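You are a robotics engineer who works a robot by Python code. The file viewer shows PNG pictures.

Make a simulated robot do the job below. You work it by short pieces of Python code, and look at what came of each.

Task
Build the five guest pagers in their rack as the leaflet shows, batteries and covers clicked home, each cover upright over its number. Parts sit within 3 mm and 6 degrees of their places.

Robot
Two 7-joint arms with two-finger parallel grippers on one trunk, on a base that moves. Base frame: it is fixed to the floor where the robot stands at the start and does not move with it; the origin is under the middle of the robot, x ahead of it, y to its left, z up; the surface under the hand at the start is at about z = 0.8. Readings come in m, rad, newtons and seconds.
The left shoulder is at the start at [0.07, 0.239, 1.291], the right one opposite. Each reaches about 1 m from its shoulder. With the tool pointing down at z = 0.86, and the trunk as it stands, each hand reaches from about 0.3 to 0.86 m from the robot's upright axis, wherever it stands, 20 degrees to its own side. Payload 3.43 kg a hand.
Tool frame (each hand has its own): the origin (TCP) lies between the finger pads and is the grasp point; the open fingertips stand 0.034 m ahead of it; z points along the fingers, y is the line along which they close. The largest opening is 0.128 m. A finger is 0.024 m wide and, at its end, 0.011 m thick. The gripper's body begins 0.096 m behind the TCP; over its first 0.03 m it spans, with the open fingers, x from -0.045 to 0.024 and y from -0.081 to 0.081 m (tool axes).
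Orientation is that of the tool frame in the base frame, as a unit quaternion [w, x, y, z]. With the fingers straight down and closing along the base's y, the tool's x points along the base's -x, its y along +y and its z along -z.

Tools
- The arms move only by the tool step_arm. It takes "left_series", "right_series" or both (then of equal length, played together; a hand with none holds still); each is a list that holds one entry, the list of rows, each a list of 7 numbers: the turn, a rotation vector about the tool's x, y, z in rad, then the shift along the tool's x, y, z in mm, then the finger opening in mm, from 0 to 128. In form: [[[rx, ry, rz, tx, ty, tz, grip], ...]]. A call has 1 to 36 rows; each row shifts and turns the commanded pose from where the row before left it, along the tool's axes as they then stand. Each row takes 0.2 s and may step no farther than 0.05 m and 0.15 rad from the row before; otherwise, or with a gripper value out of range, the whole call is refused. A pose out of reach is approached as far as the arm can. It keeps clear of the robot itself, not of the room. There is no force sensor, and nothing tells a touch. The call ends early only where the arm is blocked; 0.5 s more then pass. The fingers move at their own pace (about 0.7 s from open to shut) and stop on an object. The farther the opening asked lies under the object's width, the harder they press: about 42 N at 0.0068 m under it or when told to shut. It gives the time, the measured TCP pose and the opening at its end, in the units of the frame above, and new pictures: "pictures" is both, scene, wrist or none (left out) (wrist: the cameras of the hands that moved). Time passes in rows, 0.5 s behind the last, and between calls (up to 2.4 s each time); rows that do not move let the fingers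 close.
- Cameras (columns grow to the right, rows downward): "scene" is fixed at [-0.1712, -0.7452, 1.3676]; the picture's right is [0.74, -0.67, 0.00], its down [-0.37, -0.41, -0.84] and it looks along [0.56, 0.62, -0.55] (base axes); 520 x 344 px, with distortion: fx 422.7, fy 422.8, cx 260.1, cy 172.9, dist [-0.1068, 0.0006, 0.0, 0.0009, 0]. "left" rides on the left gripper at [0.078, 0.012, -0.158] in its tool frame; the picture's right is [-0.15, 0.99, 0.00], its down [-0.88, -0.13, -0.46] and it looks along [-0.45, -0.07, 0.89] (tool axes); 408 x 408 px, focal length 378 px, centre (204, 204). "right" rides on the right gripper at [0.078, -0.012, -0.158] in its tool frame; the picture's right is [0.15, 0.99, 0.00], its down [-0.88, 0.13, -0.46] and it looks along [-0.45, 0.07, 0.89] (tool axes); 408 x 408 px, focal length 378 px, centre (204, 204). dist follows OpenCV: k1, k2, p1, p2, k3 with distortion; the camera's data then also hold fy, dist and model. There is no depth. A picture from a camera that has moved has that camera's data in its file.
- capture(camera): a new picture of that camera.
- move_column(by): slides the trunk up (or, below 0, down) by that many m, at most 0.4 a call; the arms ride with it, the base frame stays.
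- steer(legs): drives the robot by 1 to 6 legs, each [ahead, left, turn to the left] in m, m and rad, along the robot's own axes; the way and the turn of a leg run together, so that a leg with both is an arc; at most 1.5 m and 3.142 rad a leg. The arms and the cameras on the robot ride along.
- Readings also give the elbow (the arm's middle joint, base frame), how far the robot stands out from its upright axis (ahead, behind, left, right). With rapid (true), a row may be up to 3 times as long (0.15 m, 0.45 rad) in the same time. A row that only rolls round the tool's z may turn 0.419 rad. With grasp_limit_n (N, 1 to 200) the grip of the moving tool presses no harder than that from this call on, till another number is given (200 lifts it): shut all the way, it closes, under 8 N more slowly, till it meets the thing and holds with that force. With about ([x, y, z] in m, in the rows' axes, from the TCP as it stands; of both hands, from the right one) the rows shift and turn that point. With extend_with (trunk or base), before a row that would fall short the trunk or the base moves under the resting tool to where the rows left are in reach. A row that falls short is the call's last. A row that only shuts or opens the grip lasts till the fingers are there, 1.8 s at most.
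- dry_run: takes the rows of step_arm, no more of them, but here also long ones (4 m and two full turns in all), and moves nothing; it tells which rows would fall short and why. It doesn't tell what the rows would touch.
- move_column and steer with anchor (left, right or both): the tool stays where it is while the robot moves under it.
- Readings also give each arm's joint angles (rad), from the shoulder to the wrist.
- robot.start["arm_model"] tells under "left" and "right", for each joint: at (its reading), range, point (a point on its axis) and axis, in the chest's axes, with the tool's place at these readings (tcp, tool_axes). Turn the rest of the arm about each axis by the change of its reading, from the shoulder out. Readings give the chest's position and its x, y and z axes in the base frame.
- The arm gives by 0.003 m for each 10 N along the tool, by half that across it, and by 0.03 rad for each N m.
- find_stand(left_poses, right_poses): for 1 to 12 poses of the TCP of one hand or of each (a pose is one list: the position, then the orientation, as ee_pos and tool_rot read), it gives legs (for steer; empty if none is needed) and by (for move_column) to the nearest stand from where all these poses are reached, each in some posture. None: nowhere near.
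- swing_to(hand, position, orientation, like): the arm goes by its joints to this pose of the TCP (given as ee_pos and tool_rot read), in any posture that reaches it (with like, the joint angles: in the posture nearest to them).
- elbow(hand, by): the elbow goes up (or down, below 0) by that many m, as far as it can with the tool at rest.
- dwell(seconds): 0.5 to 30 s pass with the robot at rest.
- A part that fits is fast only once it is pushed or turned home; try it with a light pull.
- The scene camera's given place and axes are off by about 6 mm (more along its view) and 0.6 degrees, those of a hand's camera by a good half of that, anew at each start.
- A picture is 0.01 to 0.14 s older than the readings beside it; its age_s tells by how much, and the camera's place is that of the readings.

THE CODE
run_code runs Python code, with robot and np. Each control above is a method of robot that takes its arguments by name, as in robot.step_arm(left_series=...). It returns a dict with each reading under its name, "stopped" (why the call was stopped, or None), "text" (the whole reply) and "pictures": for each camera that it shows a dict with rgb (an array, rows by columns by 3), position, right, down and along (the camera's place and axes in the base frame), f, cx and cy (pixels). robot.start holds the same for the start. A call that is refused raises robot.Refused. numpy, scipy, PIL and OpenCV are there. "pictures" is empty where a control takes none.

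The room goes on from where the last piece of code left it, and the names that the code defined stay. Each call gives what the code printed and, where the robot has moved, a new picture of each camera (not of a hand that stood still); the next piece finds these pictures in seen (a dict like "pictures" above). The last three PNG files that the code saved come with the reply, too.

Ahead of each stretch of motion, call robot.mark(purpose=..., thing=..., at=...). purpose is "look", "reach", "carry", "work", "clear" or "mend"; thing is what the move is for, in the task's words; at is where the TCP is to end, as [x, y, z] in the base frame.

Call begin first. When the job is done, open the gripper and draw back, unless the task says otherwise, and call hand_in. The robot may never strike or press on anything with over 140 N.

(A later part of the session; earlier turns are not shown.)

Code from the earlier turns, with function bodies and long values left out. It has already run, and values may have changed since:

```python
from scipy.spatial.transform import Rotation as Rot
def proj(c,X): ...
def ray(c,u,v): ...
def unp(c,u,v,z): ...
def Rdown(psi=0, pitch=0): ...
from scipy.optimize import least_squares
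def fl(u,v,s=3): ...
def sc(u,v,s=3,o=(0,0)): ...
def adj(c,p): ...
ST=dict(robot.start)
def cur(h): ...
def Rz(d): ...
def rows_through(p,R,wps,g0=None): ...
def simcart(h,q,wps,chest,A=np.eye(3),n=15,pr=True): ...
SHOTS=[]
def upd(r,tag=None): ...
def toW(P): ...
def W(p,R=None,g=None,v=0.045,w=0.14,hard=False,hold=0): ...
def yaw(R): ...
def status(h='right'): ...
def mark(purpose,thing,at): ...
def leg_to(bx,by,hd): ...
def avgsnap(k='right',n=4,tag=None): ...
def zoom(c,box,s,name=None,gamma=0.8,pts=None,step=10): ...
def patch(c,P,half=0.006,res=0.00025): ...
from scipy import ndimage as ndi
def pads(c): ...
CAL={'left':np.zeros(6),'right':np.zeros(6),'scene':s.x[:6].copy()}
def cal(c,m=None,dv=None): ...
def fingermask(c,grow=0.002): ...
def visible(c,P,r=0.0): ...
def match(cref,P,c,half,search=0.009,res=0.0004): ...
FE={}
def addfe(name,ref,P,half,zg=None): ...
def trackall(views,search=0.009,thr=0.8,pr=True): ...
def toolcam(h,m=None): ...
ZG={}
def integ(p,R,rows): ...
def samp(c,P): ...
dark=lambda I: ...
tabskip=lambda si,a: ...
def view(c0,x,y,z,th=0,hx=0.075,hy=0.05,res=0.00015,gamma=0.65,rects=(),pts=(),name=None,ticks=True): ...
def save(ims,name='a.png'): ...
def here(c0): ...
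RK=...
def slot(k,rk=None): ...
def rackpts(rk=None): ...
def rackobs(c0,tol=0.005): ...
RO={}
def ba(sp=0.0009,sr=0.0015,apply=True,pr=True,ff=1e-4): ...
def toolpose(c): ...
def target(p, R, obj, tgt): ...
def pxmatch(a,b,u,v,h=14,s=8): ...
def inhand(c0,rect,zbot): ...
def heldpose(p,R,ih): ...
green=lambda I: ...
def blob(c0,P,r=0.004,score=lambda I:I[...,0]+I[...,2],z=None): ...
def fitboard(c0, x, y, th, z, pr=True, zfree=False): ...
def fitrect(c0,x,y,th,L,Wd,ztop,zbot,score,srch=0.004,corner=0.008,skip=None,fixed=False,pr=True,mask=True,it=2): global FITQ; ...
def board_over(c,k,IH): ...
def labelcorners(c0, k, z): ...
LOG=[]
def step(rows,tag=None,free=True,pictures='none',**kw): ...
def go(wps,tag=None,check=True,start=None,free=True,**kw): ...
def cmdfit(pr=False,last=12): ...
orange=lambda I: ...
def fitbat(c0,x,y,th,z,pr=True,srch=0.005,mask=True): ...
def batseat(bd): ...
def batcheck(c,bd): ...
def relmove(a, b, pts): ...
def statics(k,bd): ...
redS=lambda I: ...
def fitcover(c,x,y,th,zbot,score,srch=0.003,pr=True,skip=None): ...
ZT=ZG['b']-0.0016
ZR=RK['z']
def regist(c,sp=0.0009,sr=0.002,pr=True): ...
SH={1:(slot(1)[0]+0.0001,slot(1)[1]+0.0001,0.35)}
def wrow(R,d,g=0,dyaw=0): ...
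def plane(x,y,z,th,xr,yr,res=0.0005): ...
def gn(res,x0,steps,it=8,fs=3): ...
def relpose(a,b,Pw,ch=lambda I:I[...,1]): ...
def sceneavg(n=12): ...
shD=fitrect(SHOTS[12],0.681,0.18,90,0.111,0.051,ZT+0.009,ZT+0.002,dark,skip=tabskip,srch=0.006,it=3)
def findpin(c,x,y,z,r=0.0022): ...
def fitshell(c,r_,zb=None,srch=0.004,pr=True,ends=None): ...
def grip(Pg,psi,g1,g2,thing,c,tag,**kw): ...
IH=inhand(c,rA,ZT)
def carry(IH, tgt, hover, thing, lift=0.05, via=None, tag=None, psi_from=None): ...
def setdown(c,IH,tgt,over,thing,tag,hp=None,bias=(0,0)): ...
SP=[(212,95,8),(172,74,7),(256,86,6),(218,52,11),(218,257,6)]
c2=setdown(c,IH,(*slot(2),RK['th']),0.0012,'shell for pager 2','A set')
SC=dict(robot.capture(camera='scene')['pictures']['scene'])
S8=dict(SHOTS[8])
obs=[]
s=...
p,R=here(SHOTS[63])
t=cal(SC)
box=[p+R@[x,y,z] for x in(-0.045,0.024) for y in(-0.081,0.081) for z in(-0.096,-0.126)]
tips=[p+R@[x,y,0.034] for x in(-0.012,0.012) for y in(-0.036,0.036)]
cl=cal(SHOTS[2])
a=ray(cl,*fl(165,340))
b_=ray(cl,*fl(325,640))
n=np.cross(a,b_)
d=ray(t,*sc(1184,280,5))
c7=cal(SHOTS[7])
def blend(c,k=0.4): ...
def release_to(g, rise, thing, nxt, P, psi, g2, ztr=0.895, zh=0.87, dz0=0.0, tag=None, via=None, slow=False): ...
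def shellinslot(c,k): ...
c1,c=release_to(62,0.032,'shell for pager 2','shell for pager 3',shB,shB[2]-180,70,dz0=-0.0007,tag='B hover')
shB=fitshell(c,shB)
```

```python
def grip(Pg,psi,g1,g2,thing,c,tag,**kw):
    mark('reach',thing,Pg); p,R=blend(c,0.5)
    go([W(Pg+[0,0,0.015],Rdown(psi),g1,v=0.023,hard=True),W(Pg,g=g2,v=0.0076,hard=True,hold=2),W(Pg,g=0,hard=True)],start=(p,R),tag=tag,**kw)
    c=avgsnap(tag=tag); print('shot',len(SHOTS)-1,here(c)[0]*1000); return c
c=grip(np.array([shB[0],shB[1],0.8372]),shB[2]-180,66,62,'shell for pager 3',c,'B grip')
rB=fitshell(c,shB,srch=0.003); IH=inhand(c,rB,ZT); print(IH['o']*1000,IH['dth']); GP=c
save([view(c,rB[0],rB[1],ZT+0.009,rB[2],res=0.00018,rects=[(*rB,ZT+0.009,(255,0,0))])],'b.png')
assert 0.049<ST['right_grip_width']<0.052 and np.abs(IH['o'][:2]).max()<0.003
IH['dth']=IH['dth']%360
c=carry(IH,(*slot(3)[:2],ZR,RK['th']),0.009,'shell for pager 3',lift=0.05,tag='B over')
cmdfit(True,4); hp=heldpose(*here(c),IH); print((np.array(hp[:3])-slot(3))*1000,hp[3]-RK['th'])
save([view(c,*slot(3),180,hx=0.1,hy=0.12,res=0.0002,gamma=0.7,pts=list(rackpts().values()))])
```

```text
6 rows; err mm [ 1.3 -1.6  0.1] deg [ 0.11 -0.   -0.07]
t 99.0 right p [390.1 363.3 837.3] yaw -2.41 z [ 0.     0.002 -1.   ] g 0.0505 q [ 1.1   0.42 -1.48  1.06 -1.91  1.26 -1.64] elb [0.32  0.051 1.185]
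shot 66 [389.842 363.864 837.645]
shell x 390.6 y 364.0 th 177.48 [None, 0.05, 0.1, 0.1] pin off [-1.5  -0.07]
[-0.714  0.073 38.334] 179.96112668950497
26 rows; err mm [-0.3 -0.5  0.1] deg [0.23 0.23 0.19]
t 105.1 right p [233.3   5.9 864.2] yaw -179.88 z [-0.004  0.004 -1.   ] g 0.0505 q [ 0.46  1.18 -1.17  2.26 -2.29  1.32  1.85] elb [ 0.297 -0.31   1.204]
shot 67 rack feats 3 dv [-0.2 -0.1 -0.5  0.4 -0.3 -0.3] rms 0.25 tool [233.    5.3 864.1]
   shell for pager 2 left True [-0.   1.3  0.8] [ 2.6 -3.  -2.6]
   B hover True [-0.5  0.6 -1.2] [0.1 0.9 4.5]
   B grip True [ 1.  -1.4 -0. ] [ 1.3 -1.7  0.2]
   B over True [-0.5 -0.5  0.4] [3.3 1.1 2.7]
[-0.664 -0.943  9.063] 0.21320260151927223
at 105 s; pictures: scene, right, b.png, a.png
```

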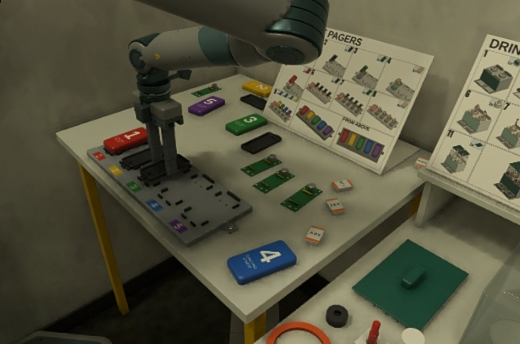

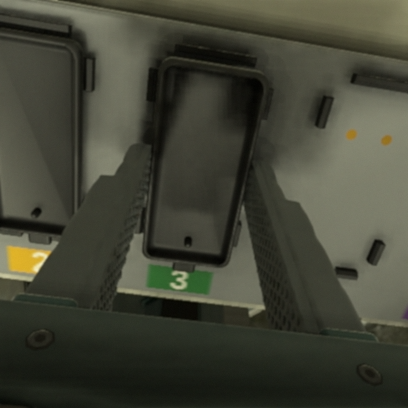

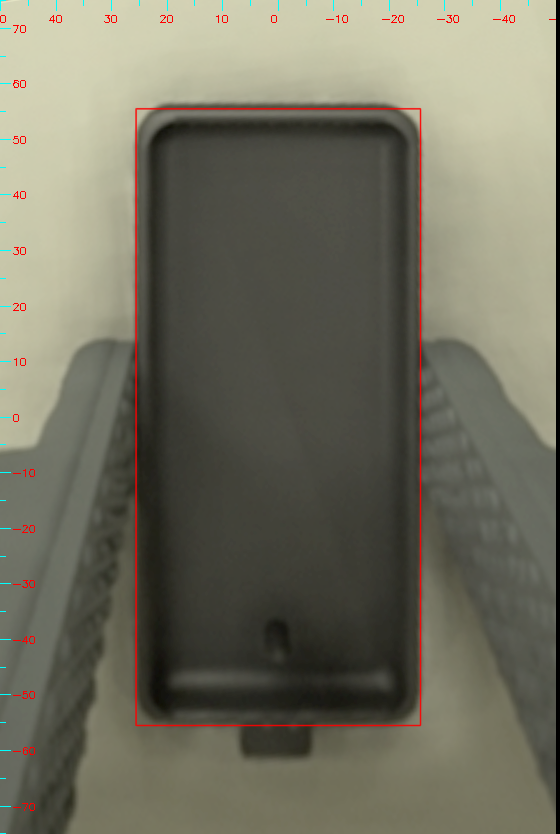

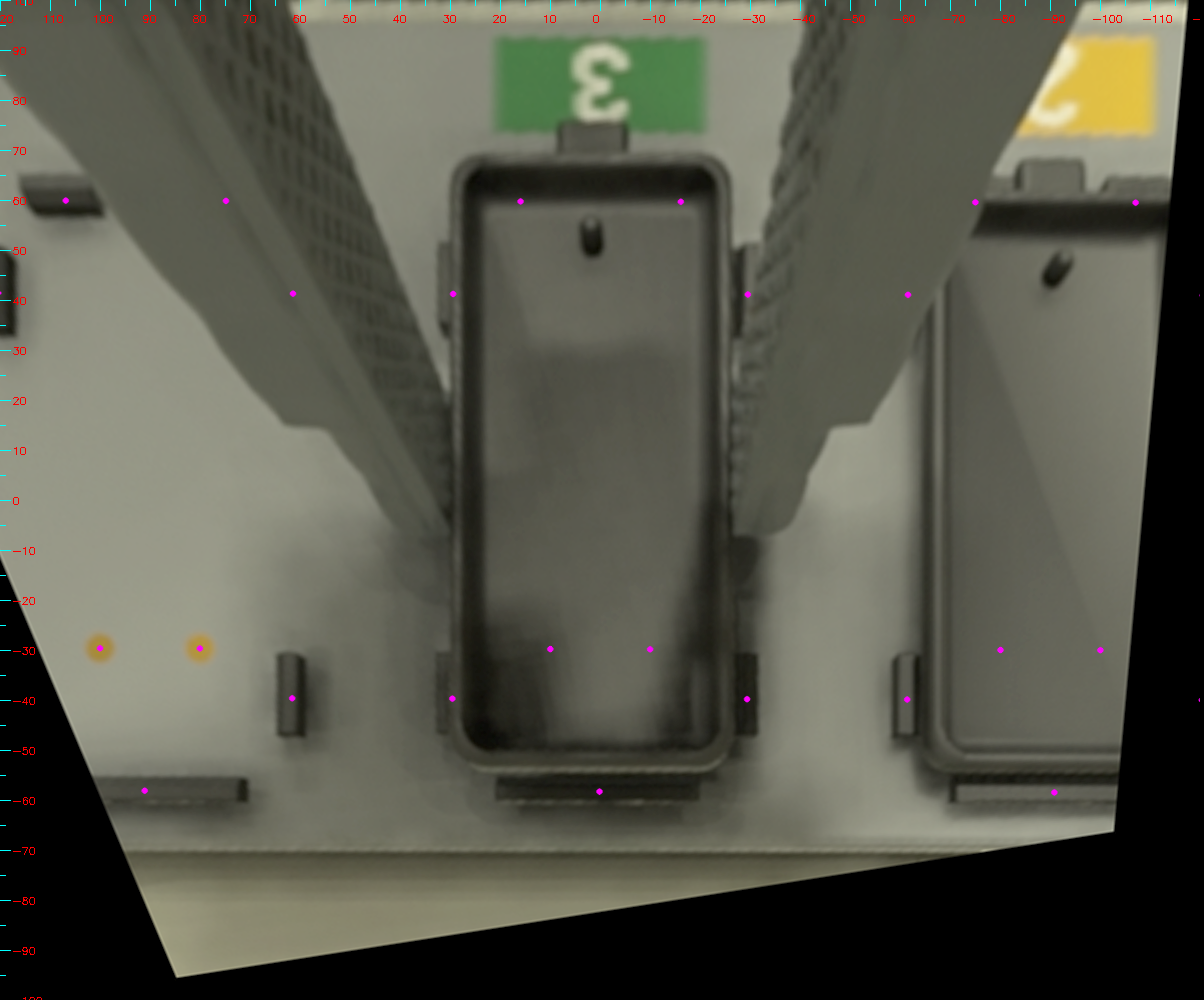

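```python
def setdown(c,IH,tgt,over,thing,tag,hp=None,bias=(0,0),k=0.5):
    p,R=here(c); hp=heldpose(p,R,IH) if hp is None else hp
    dth=(tgt[3]-hp[3]+180)%360-180; Pt,Rt=target(p,R,hp,(tgt[0]+bias[0],tgt[1]+bias[1],tgt[2]-over,hp[3]+dth))
    ps,Rs_=blend(c,k); Rt=Rdown(yaw(Rt)); print('seen off',((p-Pt)*1000).round(2),'move',((Pt-ps)*1000).round(2),round(dth,2))
    assert np.abs((Pt-p)[:2]).max()<0.005 and abs(dth)<3
    mark('carry',thing,Pt); h=ps[2]-Pt[2]
    go([W(Pt+[0,0,h-0.003],Rt,hard=True,hold=1),W(Pt,v=0.0045,hard=True)],start=(ps,Rs_),tag=tag,free=False)
    c2=avgsnap(tag=tag); regist(c2); hp2=heldpose(*here(c2),IH)
    print('now off',((np.array(hp2[:3])-np.array(tgt[:3]))*1000).round(2),round((hp2[3]-tgt[3]+180)%360-180,2),'cmd z below reading',round((ST['right_ee_pos'][2]-cmdfit()[0][2])*1000,1))
    return c2
c2=setdown(c,IH,(*slot(3),RK['th']),0.0018,'shell for pager 3','B set')
print([pxmatch(c,c2,*a) for a in [(188,240,8),(172,72,7),(256,84,6),(218,257,6),(152,250,6)]])
save([view(c2,*slot(3),180,hx=0.08,hy=0.06,res=0.00018)])
```

```text
seen off [-0.66 -0.94 10.86] move [  0.38   0.44 -10.81] -0.21
4 rows; err mm [-0.   1.7 -0.7] deg [-0.11  0.11 -0.16]
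t 106.4 right p [233.7   8.  852.6] yaw 179.77 z [-0.002 -0.002 -1.   ] g 0.0505 q [ 0.45  1.17 -1.18  2.23 -2.3   1.32  1.85] elb [ 0.297 -0.307  1.197]
shot 68 rack feats 3 dv [ 0.1 -0.9 -0.  -0.  -0.3  0.1] rms 0.2 tool [233.    6.6 852.9]
now off [-0.62  0.08 -2.16] -0.2 cmd z below reading -0.6
[array([ 0.02, -0.04,  1.  ]), array([-0.04, -0.  ,  0.96]), array([-0.07,  0.18,  0.99]), array([-0.19, -0.29,  1.  ]), array([ 0.14, -0.22,  1.  ])]
at 106 s; pictures: scene, right, a.png
```

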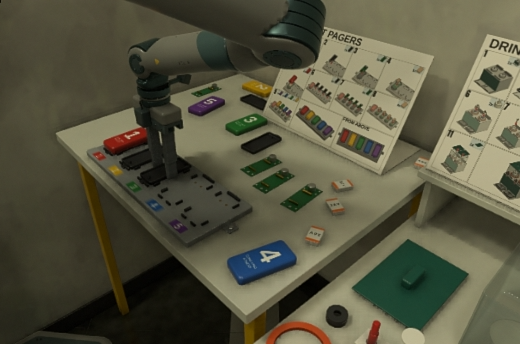

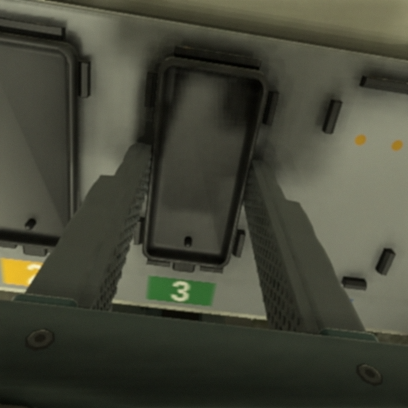

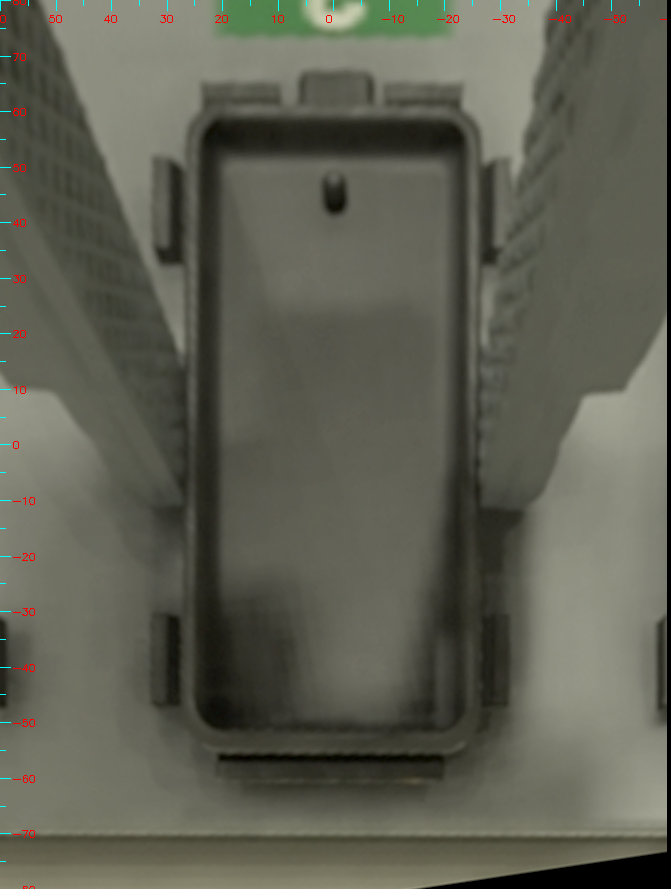

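```python
c1=release_to(62,0.036,'shell for pager 3',None,None,None,None,dz0=-0.0005)
s3=fitshell(c1,(*slot(3)[:2],0),zb=ZR-0.001); SH[3]=tuple(s3[:3]); print((s3[:2]-slot(3)[:2])*1000)
save([view(c1,*slot(3),180,hx=0.08,hy=0.05,res=0.00018)],'b.png')
HOME=tuple(ST['robot x, y, heading'])
def drive(bx,by,purpose,thing,hd=None):
    x,y,h=ST['robot x, y, heading']; lg=leg_to(bx,by,np.degrees(h) if hd is None else hd); p0,R0=cur('right'); pc,Rc=cmdfit()
    mark(purpose,thing,p0+[bx-x,by-y,0])
    r=upd(robot.steer(legs=[lg]),'drive'); print(ST['robot x, y, heading'],[l for l in r['text'].split('\n') if any(w in l for w in('short','block','stop','bump'))]); status()
    p,R=cur('right'); LOG.clear(); LOG.append(dict(rows=[],p=p,R=R,free=True,tag='drive',stopped=None))
drive(HOME[0]+0.10,HOME[1]+0.01,'reach','shell for pager 4')
def reach_over(nxt,P,psi,g2,ztr=0.895,zh=0.870,tag=None,via=None,pitch=0):
    p,R=cmdfit(); y0=yaw(R); y0=y0-360 if y0>100 else y0; dy=psi-y0
    mark('reach',nxt,(P[0],P[1],0.838)); A=np.array([p[0],p[1],ztr]); B=np.array([P[0],P[1],ztr]); w=[]
    if via is not None: w+=[W(v_,Rdown(y0+dy*f_),w=0.147,v=0.048) for v_,f_ in via]
    elif abs(dy)>120: w+=[W((A+B)/2,Rdown(y0+dy/2),w=0.147,v=0.048)]
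    w+=[W(B,Rdown(y0+dy*(1 if abs(dy)<20 else 1-7/abs(dy))),g2,v=0.048,w=0.147),W((P[0],P[1],zh+0.011),Rdown(psi),v=0.025),W((P[0],P[1],zh),v=0.011,hard=True)]
    go(w,start=(p,R),tag=tag); c=avgsnap(tag=tag); print('shot',len(SHOTS)-1); return c
c=reach_over('shell for pager 4',shD,shD[2]-180,66,tag='D hover')
shD=fitshell(c,shD)
save([view(c,shD[0],shD[1],ZT+0.009,shD[2],hy=0.09,res=0.00018,rects=[(*shD,ZT+0.009,(255,0,0))])])
```

```text
Traceback (most recent call last):
  File "code77", line 2, in <module>
    c1=release_to(62,0.036,'shell for pager 3',None,None,None,None,dz0=-0.0005)
  File "code74", line 6, in release_to
    p,R=cmdfit(); p0=p+[0,0,dz0]; y0=yaw(R); y0=y0-360 if y0>100 else y0; dy=psi-y0
                                                                             ~~~^~~
TypeError: unsupported operand type(s) for -: 'NoneType' and 'float'
at 106 s; pictures: none, as the robot has not moved
```

```python
def release(g,rise,thing,dz0=0.0,slow=False):
    p,R=cmdfit(); p0=p+[0,0,dz0]
    mark('clear',thing,p0+[0,0,rise])
    w=([W(p0,hard=True)] if dz0 else [])+[W(p0,g=g,hard=True)]
    w+=[W(p0+[0,0,0.008],g=g+0.5,v=0.004,hard=True,hold=1),W(p0+[0,0,rise],g=36,v=0.014,hard=True)] if slow else [W(p0+[0,0,rise],v=0.018,hard=True)]
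    go(w,start=(p,R),tag=thing+' left'); c1=avgsnap(tag=thing+' left'); regist(c1); return c1
def drive(bx,by,purpose,thing,hd=None):
    x,y,h=ST['robot x, y, heading']; lg=leg_to(bx,by,np.degrees(h) if hd is None else hd); p0,R0=cur('right')
    mark(purpose,thing,p0+[bx-x,by-y,0])
    r=upd(robot.steer(legs=[lg]),'drive'); print(ST['robot x, y, heading'],[l for l in r['text'].split('\n') if any(w in l for w in('short','block','stop','bump'))]); status()
    p,R=cur('right'); LOG.clear(); LOG.append(dict(rows=[],p=p,R=R,free=True,tag='drive',stopped=None))
def reach_over(nxt,P,psi,g2,ztr=0.895,zh=0.870,tag=None,via=None):
    p,R=cmdfit(); y0=yaw(R); y0=y0-360 if y0>100 else y0; dy=psi-y0
    mark('reach',nxt,(P[0],P[1],0.838)); A=np.array([p[0],p[1],ztr]); B=np.array([P[0],P[1],ztr]); w=[]
    if via is not None: w+=[W(v_,Rdown(y0+dy*f_),w=0.147,v=0.048) for v_,f_ in via]
    elif abs(dy)>120: w+=[W((A+B)/2,Rdown(y0+dy/2),w=0.147,v=0.048)]
    w+=[W(B,Rdown(y0+dy*(1 if abs(dy)<20 else 1-7/abs(dy))),g2,v=0.048,w=0.147),W((P[0],P[1],zh+0.011),Rdown(psi),v=0.025),W((P[0],P[1],zh),v=0.011,hard=True)]
    go(w,start=(p,R),tag=tag); c=avgsnap(tag=tag); print('shot',len(SHOTS)-1); return c
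c1=release(62,0.036,'shell for pager 3',dz0=-0.0005)
s3=fitshell(c1,(*slot(3)[:2],0),zb=ZR-0.001); SH[3]=tuple(s3[:3]); print((s3[:2]-slot(3)[:2])*1000)
save([view(c1,*slot(3),180,hx=0.08,hy=0.05,res=0.00018)],'b.png')
HOME=tuple(ST['robot x, y, heading'])
drive(HOME[0]+0.10,HOME[1]+0.01,'reach','shell for pager 4')
c=reach_over('shell for pager 4',shD,shD[2]-180,66,tag='D hover')
shD=fitshell(c,shD)
save([view(c,shD[0],shD[1],ZT+0.009,shD[2],hy=0.09,res=0.00018,rects=[(*shD,ZT+0.009,(255,0,0))])])
```

```text
4 rows; err mm [-0.1 -0.4 -0.2] deg [ 0.09  0.3  -0.06]
t 107.9 right p [233.9   6.4 888.5] yaw 179.77 z [-0.004  0.    -1.   ] g 0.0625 q [ 0.48  1.2  -1.14  2.3  -2.24  1.37  1.87] elb [ 0.303 -0.311  1.213]
shot 69 rack feats 3 dv [-0.2  0.4 -0.5  0.4 -0.1 -0.3] rms 0.25 tool [234.2   6.8 888.4]
shell x 235.1 y 6.6 th -0.36 [None, 0.07, 0.06, 0.03] pin off [ 0.01 -2.2 ]
[2.234 0.207]
[-0.1546, 0.0286, 0.772] []
t 109.6 right p [335.2  14.9 887. ] yaw 179.77 z [-0.002  0.    -1.   ] g 0.0625 q [ 0.48  1.2  -1.14  2.31 -2.25  1.37  1.87] elb [ 0.401 -0.303  1.214]
12 rows; err mm [-1.   2.9  2.4] deg [ 0.08 -0.24  0.04]
t 113.0 right p [679.6 183.  872.4] yaw -90.00 z [ 0.004  0.001 -1.   ] g 0.0653 q [ 1.04  0.7  -1.21  0.88 -1.89  1.32 -0.65] elb [ 0.458 -0.058  1.203]
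shot 71
shell x 679.4 y 180.5 th 89.99 [None, 0.05, 0.06, 0.09] pin off [-1.2  0.4]
at 113 s; pictures: scene, right, left, b.png, a.png
```

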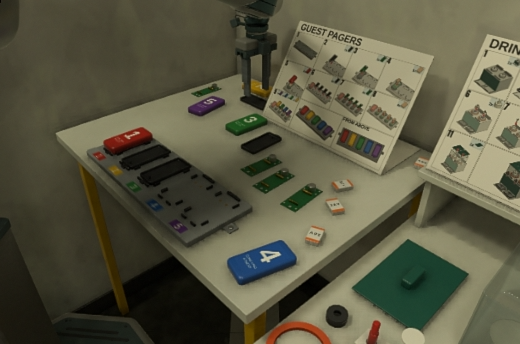

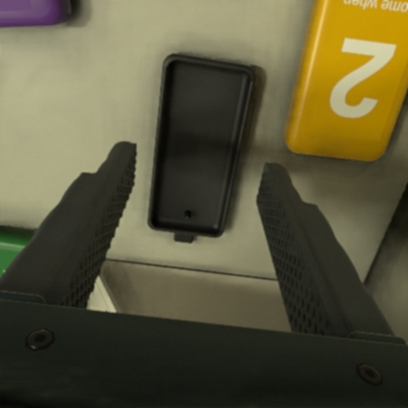

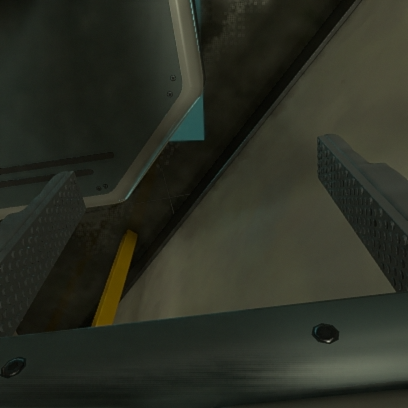

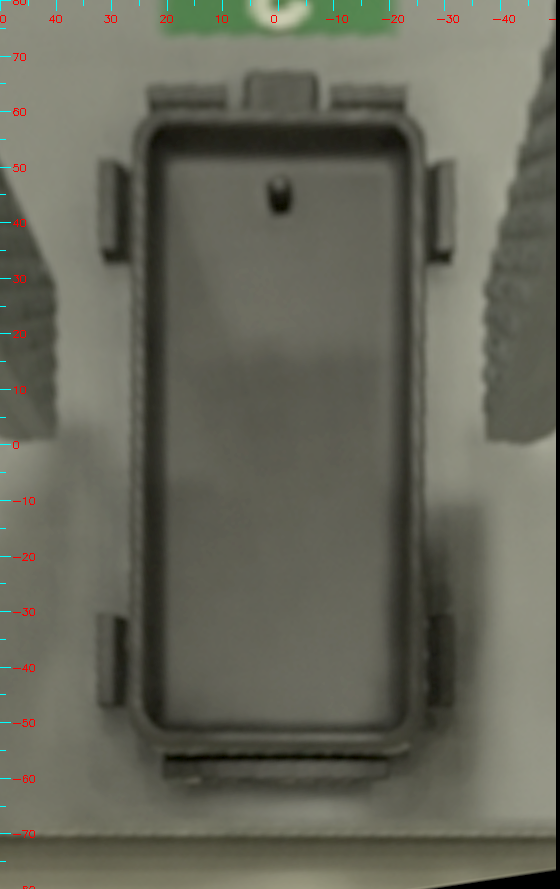

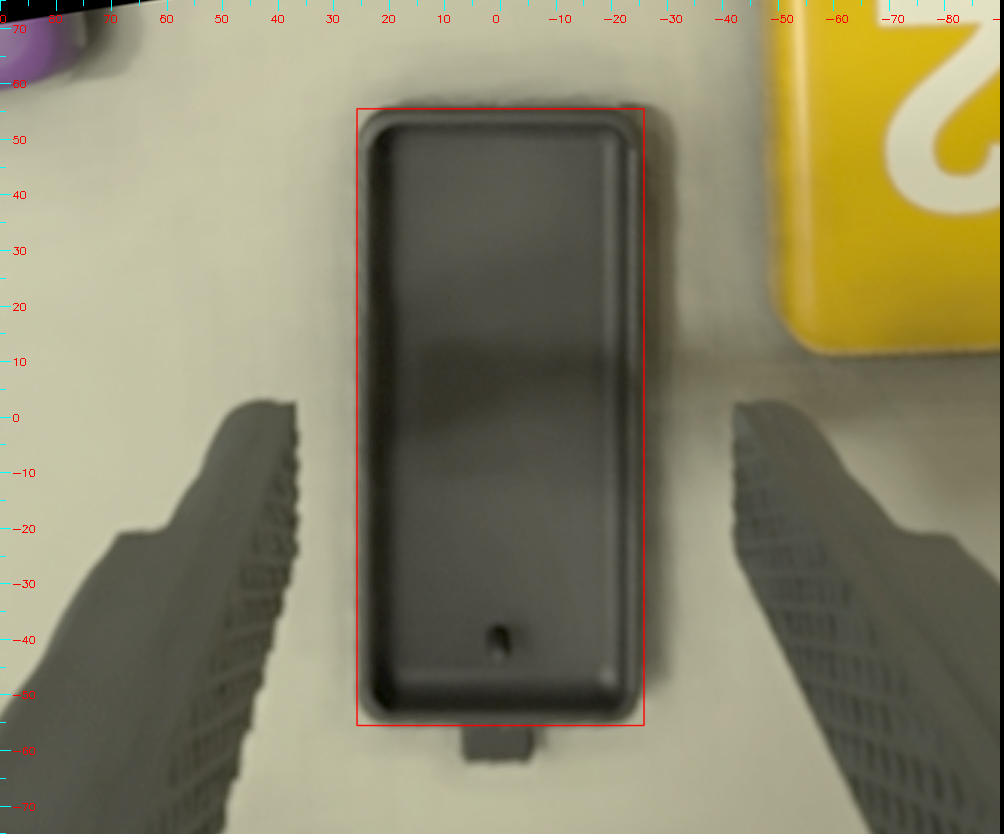

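```python
SH[3]=(slot(3)[0]-0.0006,slot(3)[1]+0.0002,-0.3)
c=grip(np.array([shD[0],shD[1],0.8372]),shD[2]-180,62,61,'shell for pager 4',c,'D grip')
rD=fitshell(c,shD,srch=0.003); IH=inhand(c,rD,ZT); IH['dth']%=360; print(IH['o']*1000,IH['dth']); GP=c
save([view(c,rD[0],rD[1],ZT+0.009,rD[2],res=0.00018,rects=[(*rD,ZT+0.009,(255,0,0))])],'b.png')
def dry(wps):
    p,R=cur('right'); return robot.dry_run(right_series=[rows_through(p,R,[(P,Rdown(a) if np.isscalar(a) else a,60) for P,a in wps])])['text']
seq=[((0.68,0.18,0.89),-90),((0.233,-0.084,0.89),-180),((0.233,-0.084,0.852),-180),((0.233,-0.084,0.89),-180),((0.51,-0.02,0.89),-178),((0.37,-0.1,0.89),-90),((0.233,-0.174,0.89),0),((0.233,-0.174,0.852),0),((0.228,-0.084,0.9),0),((0.228,0.006,0.9),0),((0.212,-0.346,0.89),-16),((0.212,-0.346,0.838),-16)]
print(dry(seq))
def chestpose(): return np.array(ST['chest position']),Rot.from_matrix(np.array(ST['chest axes']).T).as_matrix()
simcart('right',ST['right_joint angles'],[(P,Rdown(a)) for P,a in seq],*chestpose());
```

```text
6 rows; err mm [-0.2 -1.1  1.3] deg [-0.24  0.24  0.01]
t 115.6 right p [679.2 179.4 838.5] yaw -90.00 z [-0.004 -0.004 -1.   ] g 0.0504 q [ 1.01  0.65 -1.21  0.78 -1.89  1.26 -0.7 ] elb [ 0.446 -0.042  1.187]
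shot 72 [679.14  179.291 838.837]
shell x 677.8 y 179.0 th 89.91 [None, 0.1, 0.01, 0.01] pin off [-1.2 -1. ]
[-0.2   -1.145 39.53 ] 179.94660546209673
right hand would fall short: row 2, 4, 7, 9, 10, 11 (row 2: joint 4 at its end (1 is at the shoulder); short by 0.028 m and 0.087 rad; another posture of the arm reaches the last pose; with extend_with the robot looks for a place from which the rows are in reach)
[0.68 0.18 0.89] [ 1.06   0.704 -1.206  0.88  -1.881  1.346 -0.656] m 0.66 elb [ 0.457 -0.059  1.211]
[ 0.233 -0.084  0.89 ] [ 0.226  1.364 -1.274  2.548 -2.594  1.259  2.091] m -0.03 elb [ 0.373 -0.363  1.256]
[ 0.233 -0.084  0.852] [ 0.195  1.31  -1.297  2.454 -2.647  1.213  2.08 ] m 0.06 elb [ 0.368 -0.358  1.233]
[ 0.233 -0.084  0.89 ] [ 0.226  1.364 -1.274  2.548 -2.594  1.259  2.091] m -0.03 elb [ 0.373 -0.363  1.256]
[ 0.51 -0.02  0.89] [ 0.595  1.289 -1.079  1.85  -1.944  1.208  1.304] m 0.66 elb [ 0.409 -0.315  1.257]
[ 0.37 -0.1   0.89] [ 0.445  1.513 -1.276  2.257 -2.214  1.005  0.131] m 0.26 elb [ 0.38  -0.375  1.323]
[ 0.233 -0.174  0.89 ] [ 0.212  1.591 -1.513  2.516 -2.805  0.953 -0.995] m -0.0 elb [ 0.364 -0.395  1.346]
[ 0.233 -0.174  0.852] [ 0.195  1.513 -1.529  2.425 -2.843  0.934 -0.98 ] m 0.02 elb [ 0.365 -0.389  1.313]
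[ 0.228 -0.084  0.9  ] [ 0.356  1.375 -1.413  2.581 -2.602  1.267 -1.009] m -0.07 elb [ 0.38  -0.358  1.264]
[0.228 0.006 0.9  ] [ 0.497  1.122 -1.349  2.532 -2.444  1.502 -0.979] m -0.02 elb [ 0.397 -0.283  1.184]
[ 0.212 -0.346  0.89 ] [ 0.114  1.792 -1.886  2.295 -3.524  0.533 -0.253] m 0.1 elb [ 0.343 -0.409  1.431]
[ 0.212 -0.346  0.838] [ 0.124  1.662 -1.895  2.186 -3.52   0.555 -0.221] m 0.1 elb [ 0.351 -0.408  1.376]
at 116 s; pictures: scene, right, b.png
```

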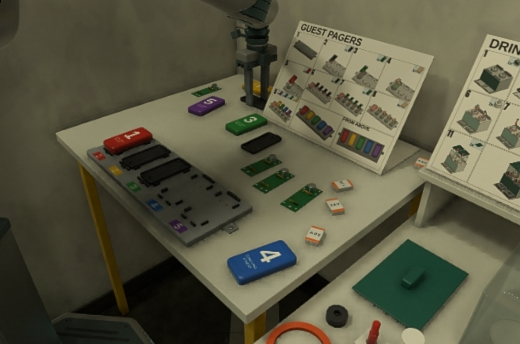

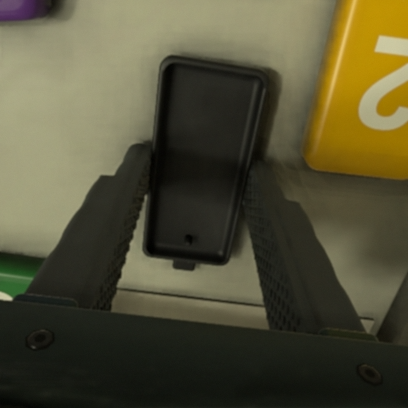

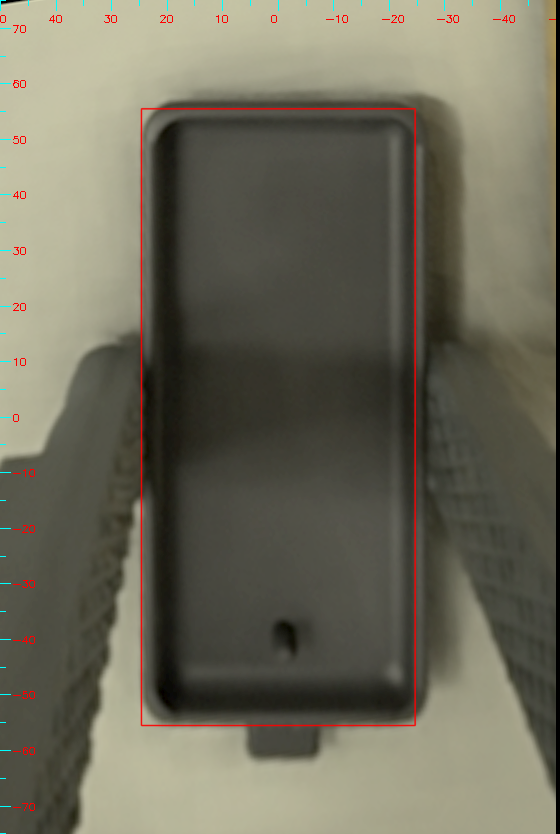

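```python
IH=dict(o=np.array([0.00025,0.0001,0.0389]),dth=179.93)
p,R=cmdfit()
mark('carry','shell for pager 4',(0.233,-0.084,0.853))
go([W(p+[0,0,0.04],v=0.022),W((0.60,0.135,0.895),Rdown(-112))],start=(p,R),tag='D up')
drive(HOME[0],HOME[1],'carry','shell for pager 4')
c=carry(IH,(*slot(4)[:2],ZR,RK['th']),0.008,'shell for pager 4',lift=0.0,tag='D over')
cmdfit(True,4); hp=heldpose(*here(c),IH); print((np.array(hp[:3])-slot(4))*1000,hp[3]-RK['th'])
save([view(c,*slot(4),180,hx=0.1,hy=0.12,res=0.0002,gamma=0.7,pts=list(rackpts().values()),rects=[(hp[0],hp[1],hp[3],0.111,0.0512,hp[2]+0.009,(255,0,0))])])
```

```text
5 rows; err mm [-1.8 -1.4  0.3] deg [-0.13  0.19 -0.33]
t 117.1 right p [598.2 133.6 895.3] yaw -112.33 z [-0.003 -0.002 -1.   ] g 0.0504 q [ 0.92  0.93 -1.18  1.41 -1.92  1.37  0.04] elb [ 0.457 -0.162  1.21 ]
[-0.2571, 0.0258, 0.771] []
t 119.2 right p [497.  124.2 894.8] yaw -112.43 z [ 0.003 -0.001 -1.   ] g 0.0504 q [ 0.92  0.93 -1.18  1.42 -1.92  1.37  0.04] elb [ 0.352 -0.173  1.212]
11 rows; err mm [-0.7 -0.5 -0. ] deg [-0.   -0.    0.04]
t 121.9 right p [231.8 -84.1 863.6] yaw -180.00 z [ 0.  0. -1.] g 0.0504 q [ 0.31  1.4  -1.19  2.3  -2.35  1.1   1.83] elb [ 0.279 -0.368  1.275]
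shot 74 rack feats 3 dv [-1.6 -0.1 -0.1  0.2  0.1 -0.4] rms 0.23 tool [230.1 -84.1 863.9]
   drive True [0.4 0.2 0. ] [ 0.  -0.  -0.2]
   D over True [-0.4 -0.2 -0. ] [ 0.  -0.   0.5]
[-2.312 -0.575  8.22 ] 359.934305767092
at 122 s; pictures: scene, right, left, a.png
```

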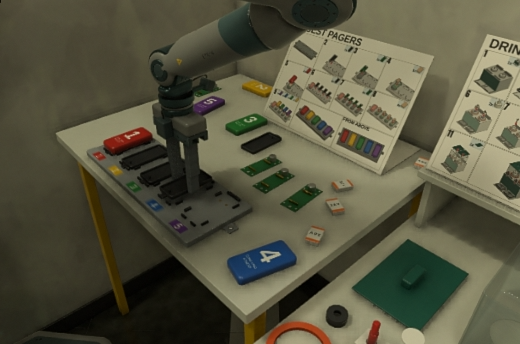

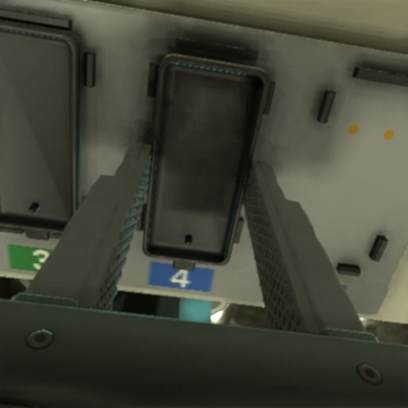

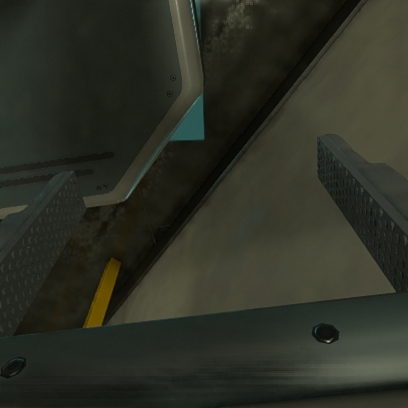

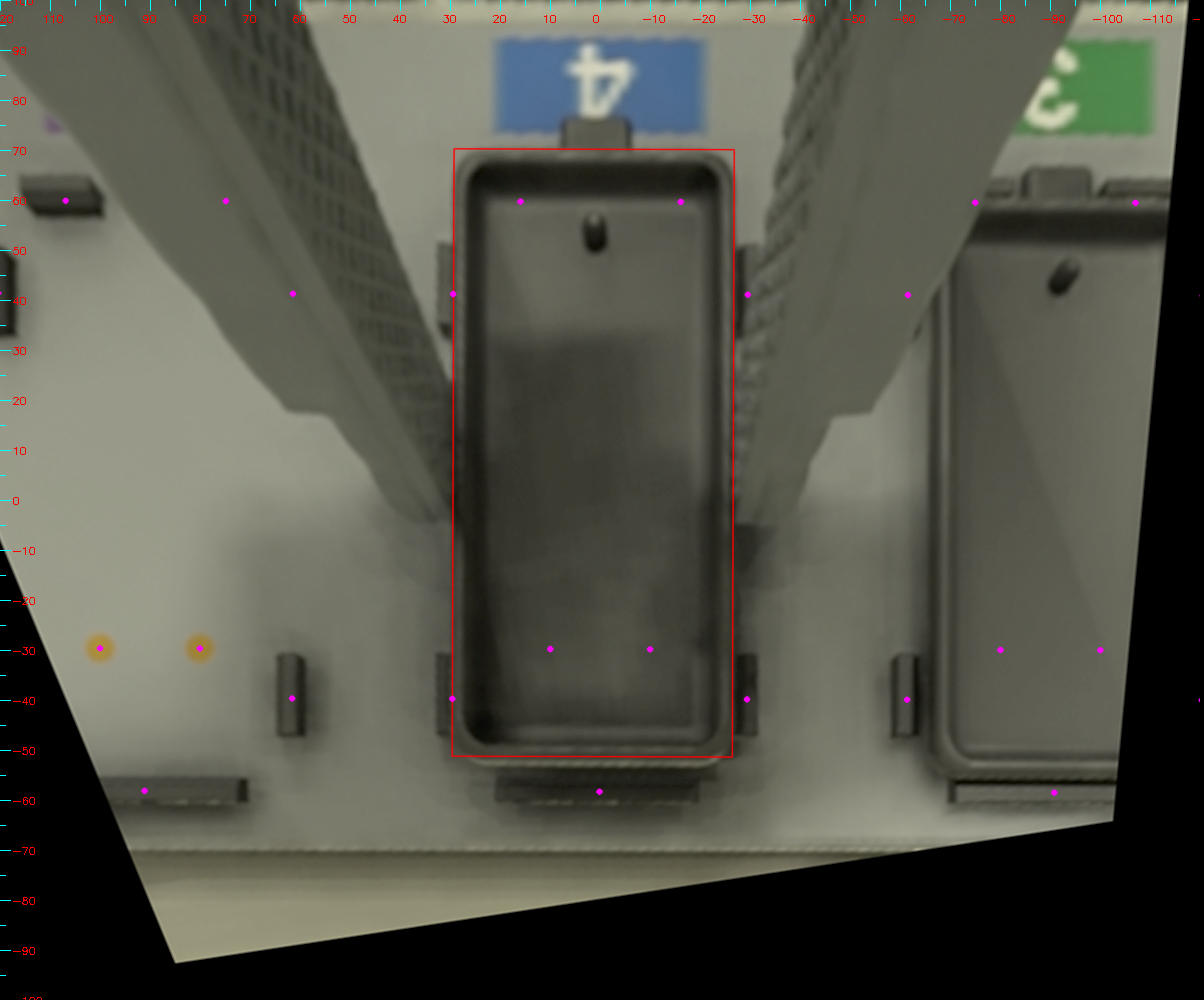

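```python
IH['o'][0]+=0.0005
c2=setdown(c,IH,(*slot(4),RK['th']),0.002,'shell for pager 4','D set',k=0.75)
print([pxmatch(c,c2,*a) for a in [(188,240,8),(172,72,7),(256,84,6),(218,257,6),(152,250,6)]])
save([view(c2,*slot(4),180,hx=0.08,hy=0.06,res=0.00018)])
```

```text
seen off [-1.81 -0.58 10.22] move [  1.31   0.51 -10.16] 0.07
4 rows; err mm [0.4 0.2 0.3] deg [-0.   -0.    0.04]
t 123.3 right p [232.4 -83.4 853.9] yaw -180.00 z [ 0.  0. -1.] g 0.0504 q [ 0.3   1.38 -1.19  2.27 -2.36  1.09  1.82] elb [ 0.284 -0.367  1.266]
shot 75 rack feats 3 dv [-0.6 -0.3 -0.8  0.5 -0.2 -0.2] rms 0.46 tool [231.6 -84.  853.3]
now off [-0.34 -0.39 -2.35] -0.01 cmd z below reading 0.4
[array([ 0.01, -0.06,  1.  ]), array([0.03, 0.13, 0.99]), array([0.02, 0.04, 0.97]), array([-0.05,  0.02,  1.  ]), array([-0.15, -0.11,  0.93])]
at 123 s; pictures: scene, right, a.png
```

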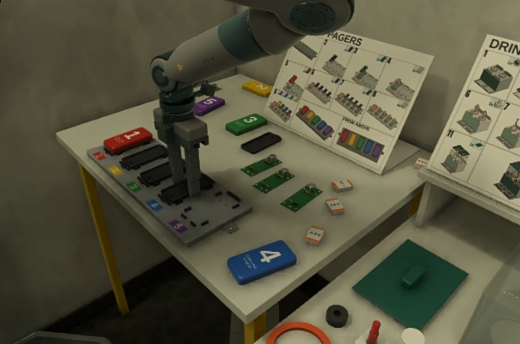

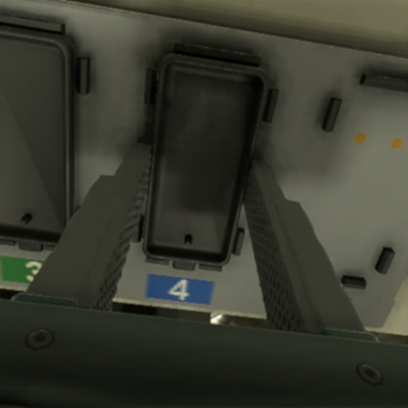

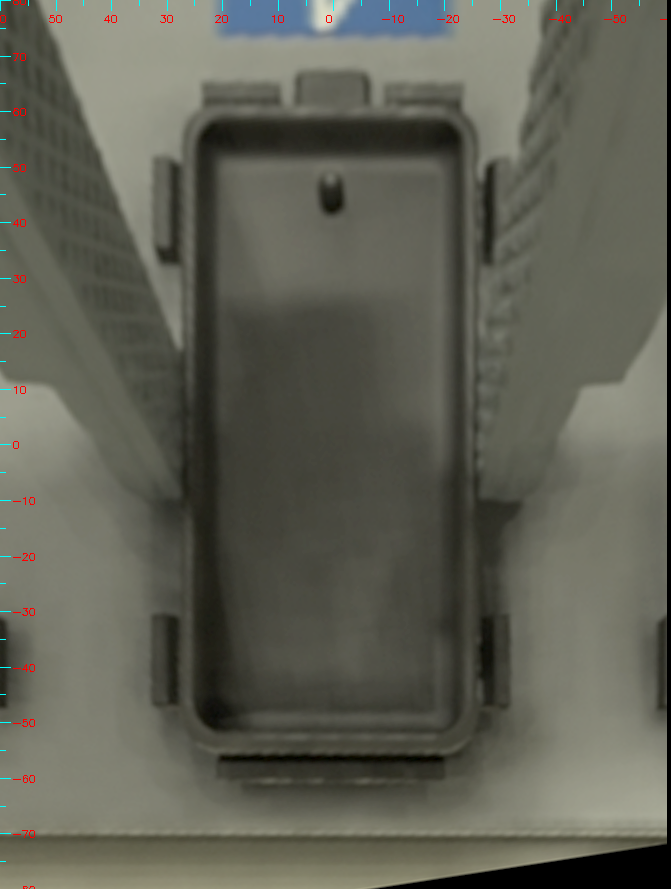

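```python
SH[4]=(slot(4)[0]-0.0004,slot(4)[1]-0.0004,-0.1)
c1=release(62,0.034,'shell for pager 4',dz0=-0.0004)
c=reach_over('shell for pager 5',(0.5125,-0.0244),-178.2,70,tag='E hover',ztr=0.89)
shE=fitshell(c,(0.5125,-0.0244,181.8))
save([view(c1,*slot(4),180,hx=0.08,hy=0.05,res=0.00018),view(c,shE[0],shE[1],ZT+0.009,shE[2],res=0.00018,rects=[(*shE,ZT+0.009,(255,0,0))])])
```

```text
4 rows; err mm [-0.5 -0.4 -2. ] deg [-0.03 -0.   -0.02]
t 125.5 right p [233.  -83.8 885.1] yaw -180.00 z [ 0.  0. -1.] g 0.0623 q [ 0.36  1.43 -1.21  2.34 -2.31  1.12  1.83] elb [ 0.283 -0.373  1.292]
shot 76 rack feats 3 dv [-0.9  0.4 -0.6  0.6  0.2 -0.2] rms 0.3 tool [231.5 -83.6 885.1]
8 rows; err mm [-0.6 -0.2 -1.3] deg [0.11 0.12 0.15]
t 128.0 right p [511.9 -24.6 868.7] yaw -178.05 z [-0.002  0.002 -1.   ] g 0.0703 q [ 0.7   1.16 -1.07  1.46 -1.86  1.22  1.  ] elb [ 0.327 -0.278  1.229]
shot 77
shell x 509.2 y -25.9 th 181.90 [0.15, None, 0.0, 0.0] pin off [ 0.4  -0.01]
at 128 s; pictures: scene, right, a.png
```

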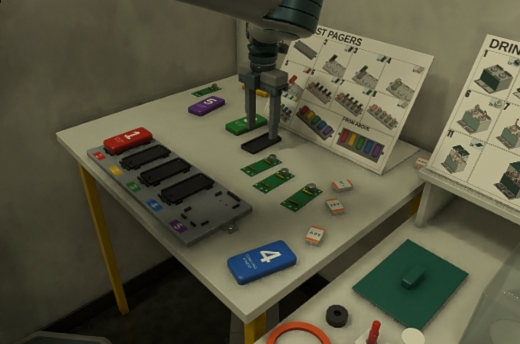

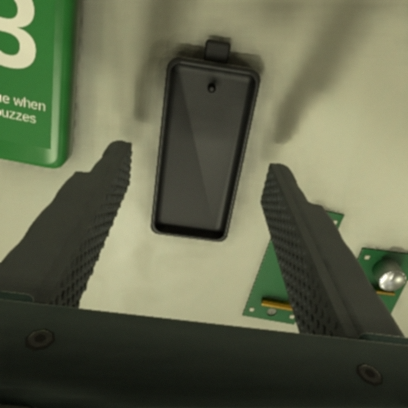

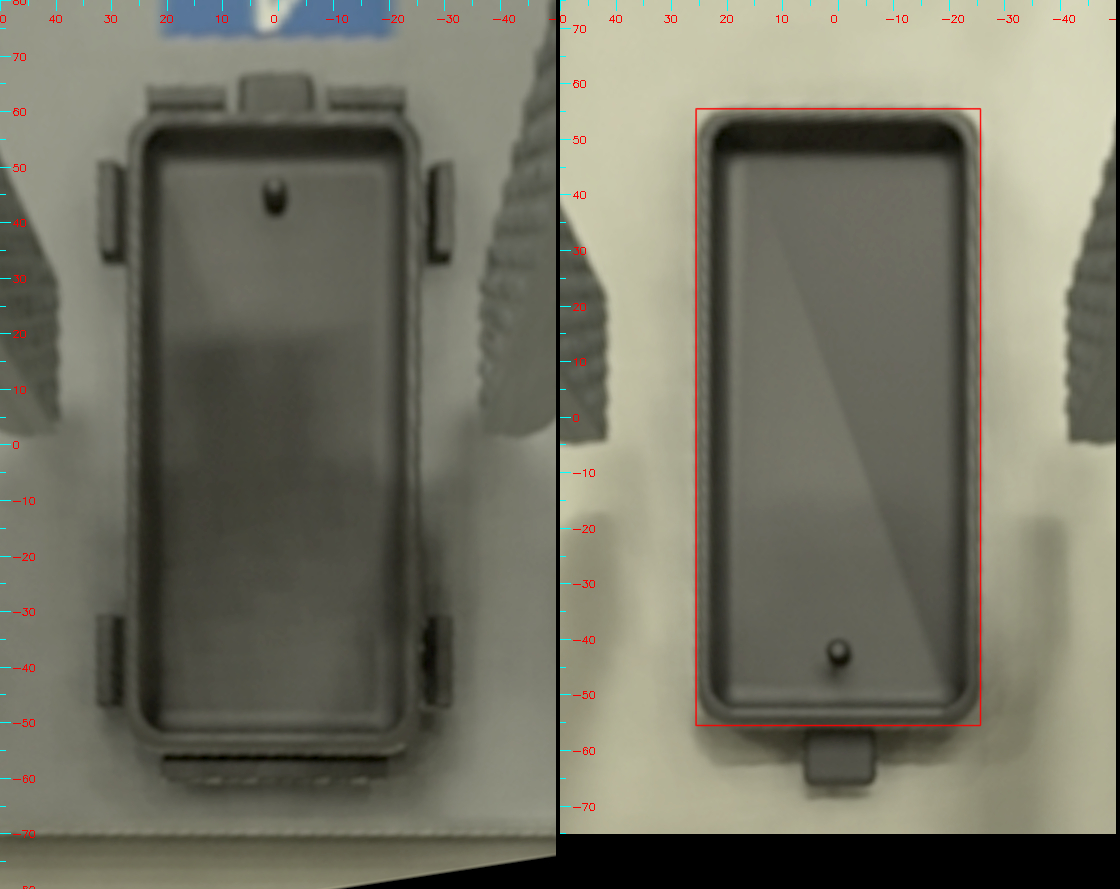

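```python
LAB=dict(x0=-0.0737,x1=-0.0926,hw=0.0207)
def labelpts(c0,sr=0.003):
    c=cal(c0); fm=fingermask(c0,0.001); A=Rz(RK['th']); out=[]; ds=np.arange(-sr,sr,0.0001)
    for k in range(1,6):
        S=slot(k); cen=S+A@[(LAB['x0']+LAB['x1'])/2,0,0]
        for n,t,C,ts in [(A[:,0],A[:,1],S+A@[LAB['x0'],0,0],np.r_[np.arange(-0.018,-0.009,0.002),np.arange(0.010,0.0181,0.002)]),(-A[:,0],A[:,1],S+A@[LAB['x1'],0,0],np.r_[np.arange(-0.018,-0.009,0.002),np.arange(0.010,0.0181,0.002)]),
                         (A[:,1],A[:,0],cen+A@[0,LAB['hw'],0],np.arange(-0.007,0.0071,0.0015)),(-A[:,1],A[:,0],cen-A@[0,LAB['hw'],0],np.arange(-0.007,0.0071,0.0015))]:
            P=C+ts[:,None,None]*t+ds[None,:,None]*n
            if ((P[0,0]-c['position'])@c['along'])<0.05: continue
            I,uv=samp(c,P); I=ndi.gaussian_filter1d(I,2,axis=1)
            for a in range(len(ts)):
                q=uv[a].round().astype(int)
                if q.min()<1 or q.max()>406 or fm[q[:,1],q[:,0]].any(): continue
                ci,co=I[a,:6].mean(0),I[a,-6:].mean(0); sat=lambda v:(v.max()-v.min())/(v.mean()+10)
                if sat(ci)<0.3 or sat(co)>0.25 or co.mean()<70: continue
                d=ci-co; f=(I[a]-co)@d/(d@d); j=np.nonzero(f<0.5)[0]
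                if not len(j) or j[0]<3 or f[j[0]:].max()>0.5 or f.min()<-0.4: continue
                j=j[0]; w=(f[j-1]-0.5)/(f[j-1]-f[j]); out.append((uv[a,j-1]*(1-w)+uv[a,j]*w,C,n,k))
    return out
def regist(c,sp=0.001,sr=0.0025,pr=True):
    ob=rackobs(c); rp=rackpts(); n=next(i for i,s_ in enumerate(SHOTS) if s_ is c); RO[n]=ob; lp=labelpts(c)
    Pw=np.array([rp[k] for k in ob]).reshape(-1,3); U=np.array(list(ob.values())).reshape(-1,2); w=np.array([1/0.2 if k[1]=='d' else 1/0.5 for k in ob]).reshape(-1,1)
    if lp: LU=np.array([l[0] for l in lp]); LC=np.array([l[1] for l in lp]); LN=np.array([l[2] for l in lp])
    def res(x):
        t=cal(c,dv=x); r=[np.ravel((proj(t,Pw)-U)*w)]
        if lp:
            d=t['along']+((LU[:,:1]-204)*t['right']+(LU[:,1:]-204)*t['down'])/377.8; Q=t['position']+d*((LC[:,2]-t['position'][2])/d[:,2])[:,None]
            r.append(((Q-LC)*LN).sum(1)/0.0005)
        return np.r_[np.concatenate(r),x[:3]/sp,x[3:]/sr]
    s=least_squares(res,np.zeros(6),x_scale=0.001,loss='soft_l1',f_scale=1.5); c['dv']=s.x; c['fm']=None
    if pr: print('shot',n,'feats',len(ob),'label pts',len(lp),sorted({l[3] for l in lp}),'dv',(s.x*1000).round(1),'rms',round(float(np.sqrt(np.mean(s.fun[:-6]**2))),2) if len(s.fun)>6 else None,'tool',(here(c)[0]*1000).round(1))
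for i in(62,63,64,67,68,74,75,76): print(here(SHOTS[i])[0]*1000,end=' '); regist(SHOTS[i])
c=grip(np.array([shE[0],shE[1],0.8372]),shE[2],66,62,'shell for pager 5',c,'E grip')
rE=fitshell(c,shE,srch=0.003); IH=inhand(c,rE,ZT); print(IH['o']*1000,IH['dth']); GP=c
save([view(c,rE[0],rE[1],ZT+0.009,rE[2],res=0.00018,rects=[(*rE,ZT+0.009,(255,0,0))])],'b.png')
assert 0.049<ST['right_grip_width']<0.052 and np.abs(IH['o'][:2]).max()<0.003
c=carry(IH,(*slot(5)[:2],ZR,RK['th']),0.008,'shell for pager 5',lift=0.045,tag='E over')
cmdfit(True,4); hp=heldpose(*here(c),IH); print((np.array(hp[:3])-slot(5))*1000,hp[3]-RK['th'])
save([view(c,*slot(5),0,hx=0.1,hy=0.12,res=0.0002,gamma=0.7,pts=list(rackpts().values()),rects=[(hp[0],hp[1],hp[3],0.111,0.0512,hp[2]+0.009,(255,0,0))])])
```

```text
[233.429  97.639 863.689] shot 62 feats 4 label pts 32 [1, 2] dv [-0.8  0.4 -0.6  0.1  0.1  0.8] rms 0.23 tool [233.2  97.7 863.9]
[233.651  95.288 851.732] shot 63 feats 4 label pts 31 [1, 2] dv [-0.9  0.5  0.5  0.1  0.1 -0.7] rms 0.29 tool [233.4  95.5 852.2]
[234.199  94.808 882.642] shot 64 feats 4 label pts 32 [1, 2] dv [-0.1 -1.3 -0.   0.2 -0.2  0. ] rms 0.48 tool [233.9  94.9 883. ]
[233.048   5.343 864.135] shot 67 feats 3 label pts 56 [2, 3] dv [-0.2  0.1 -0.2  0.7 -1.3 -0.3] rms 0.42 tool [233.    5.5 864.4]
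[233.045   6.591 852.916] shot 68 feats 3 label pts 45 [2, 3] dv [ 0.1 -0.8  0.3  1.1 -1.5  0.7] rms 0.44 tool [233.    6.7 853.3]
[230.145 -84.145 863.86 ] shot 74 feats 3 label pts 56 [3, 4] dv [-1.6  0.1  0.3  0.9 -0.9 -0.3] rms 0.33 tool [230.2 -84.  864.3]
[231.617 -83.985 853.29 ] shot 75 feats 3 label pts 46 [3, 4] dv [-0.7 -0.2 -0.7  1.4 -1.   0.2] rms 0.37 tool [231.6 -83.9 853.5]
[231.534 -83.564 885.052] shot 76 feats 3 label pts 40 [4] dv [-0.8  0.6 -0.2  1.  -0.1 -0.3] rms 0.33 tool [231.6 -83.4 885.4]
6 rows; err mm [ 0.4 -0.5 -0.7] deg [-0.11 -0.12  0.17]
t 130.2 right p [509.6 -26.4 836.5] yaw -177.94 z [ 0.002 -0.002 -1.   ] g 0.0504 q [ 0.66  1.13 -1.08  1.42 -1.88  1.17  0.99] elb [ 0.325 -0.269  1.214]
shot 78 [509.279 -26.673 836.666]
shell x 509.9 y -26.7 th 182.04 [0.1, None, 0.1, 0.1] pin off [0.3  0.09]
[ 0.615 -0.016 37.355] 0.04609001553285452
26 rows; err mm [-2.1  1.   0.2] deg [0.11 0.11 0.04]
t 136.0 right p [ 231.  -172.7  862.3] yaw -0.11 z [-0.002  0.002 -1.   ] g 0.0504 q [ 0.26  1.59 -1.34  2.27 -2.44  0.81 -1.31] elb [ 0.268 -0.401  1.348]
shot 79 feats 0 label pts 33 [4, 5] dv [-0.3 -0.8  0.5  0.2  0.3  0.1] rms 0.18 tool [ 231.4 -173.6  863.1]
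   shell for pager 4 left True [ 0.4 -0.1 -0.4] [-1.2 -0.9 -0.6]
   E hover True [ 0.2 -0.2 -0. ] [1.7 0.4 2.2]
   E grip True [ 0.8 -0.6 -0.2] [-1.2 -1.8  3.6]
   E over True [-1.4  0.9  0.6] [2.  1.5 1.1]
[-1.756  0.216  9.019] -0.014753574980876538
at 136 s; pictures: scene, right, b.png, a.png
```

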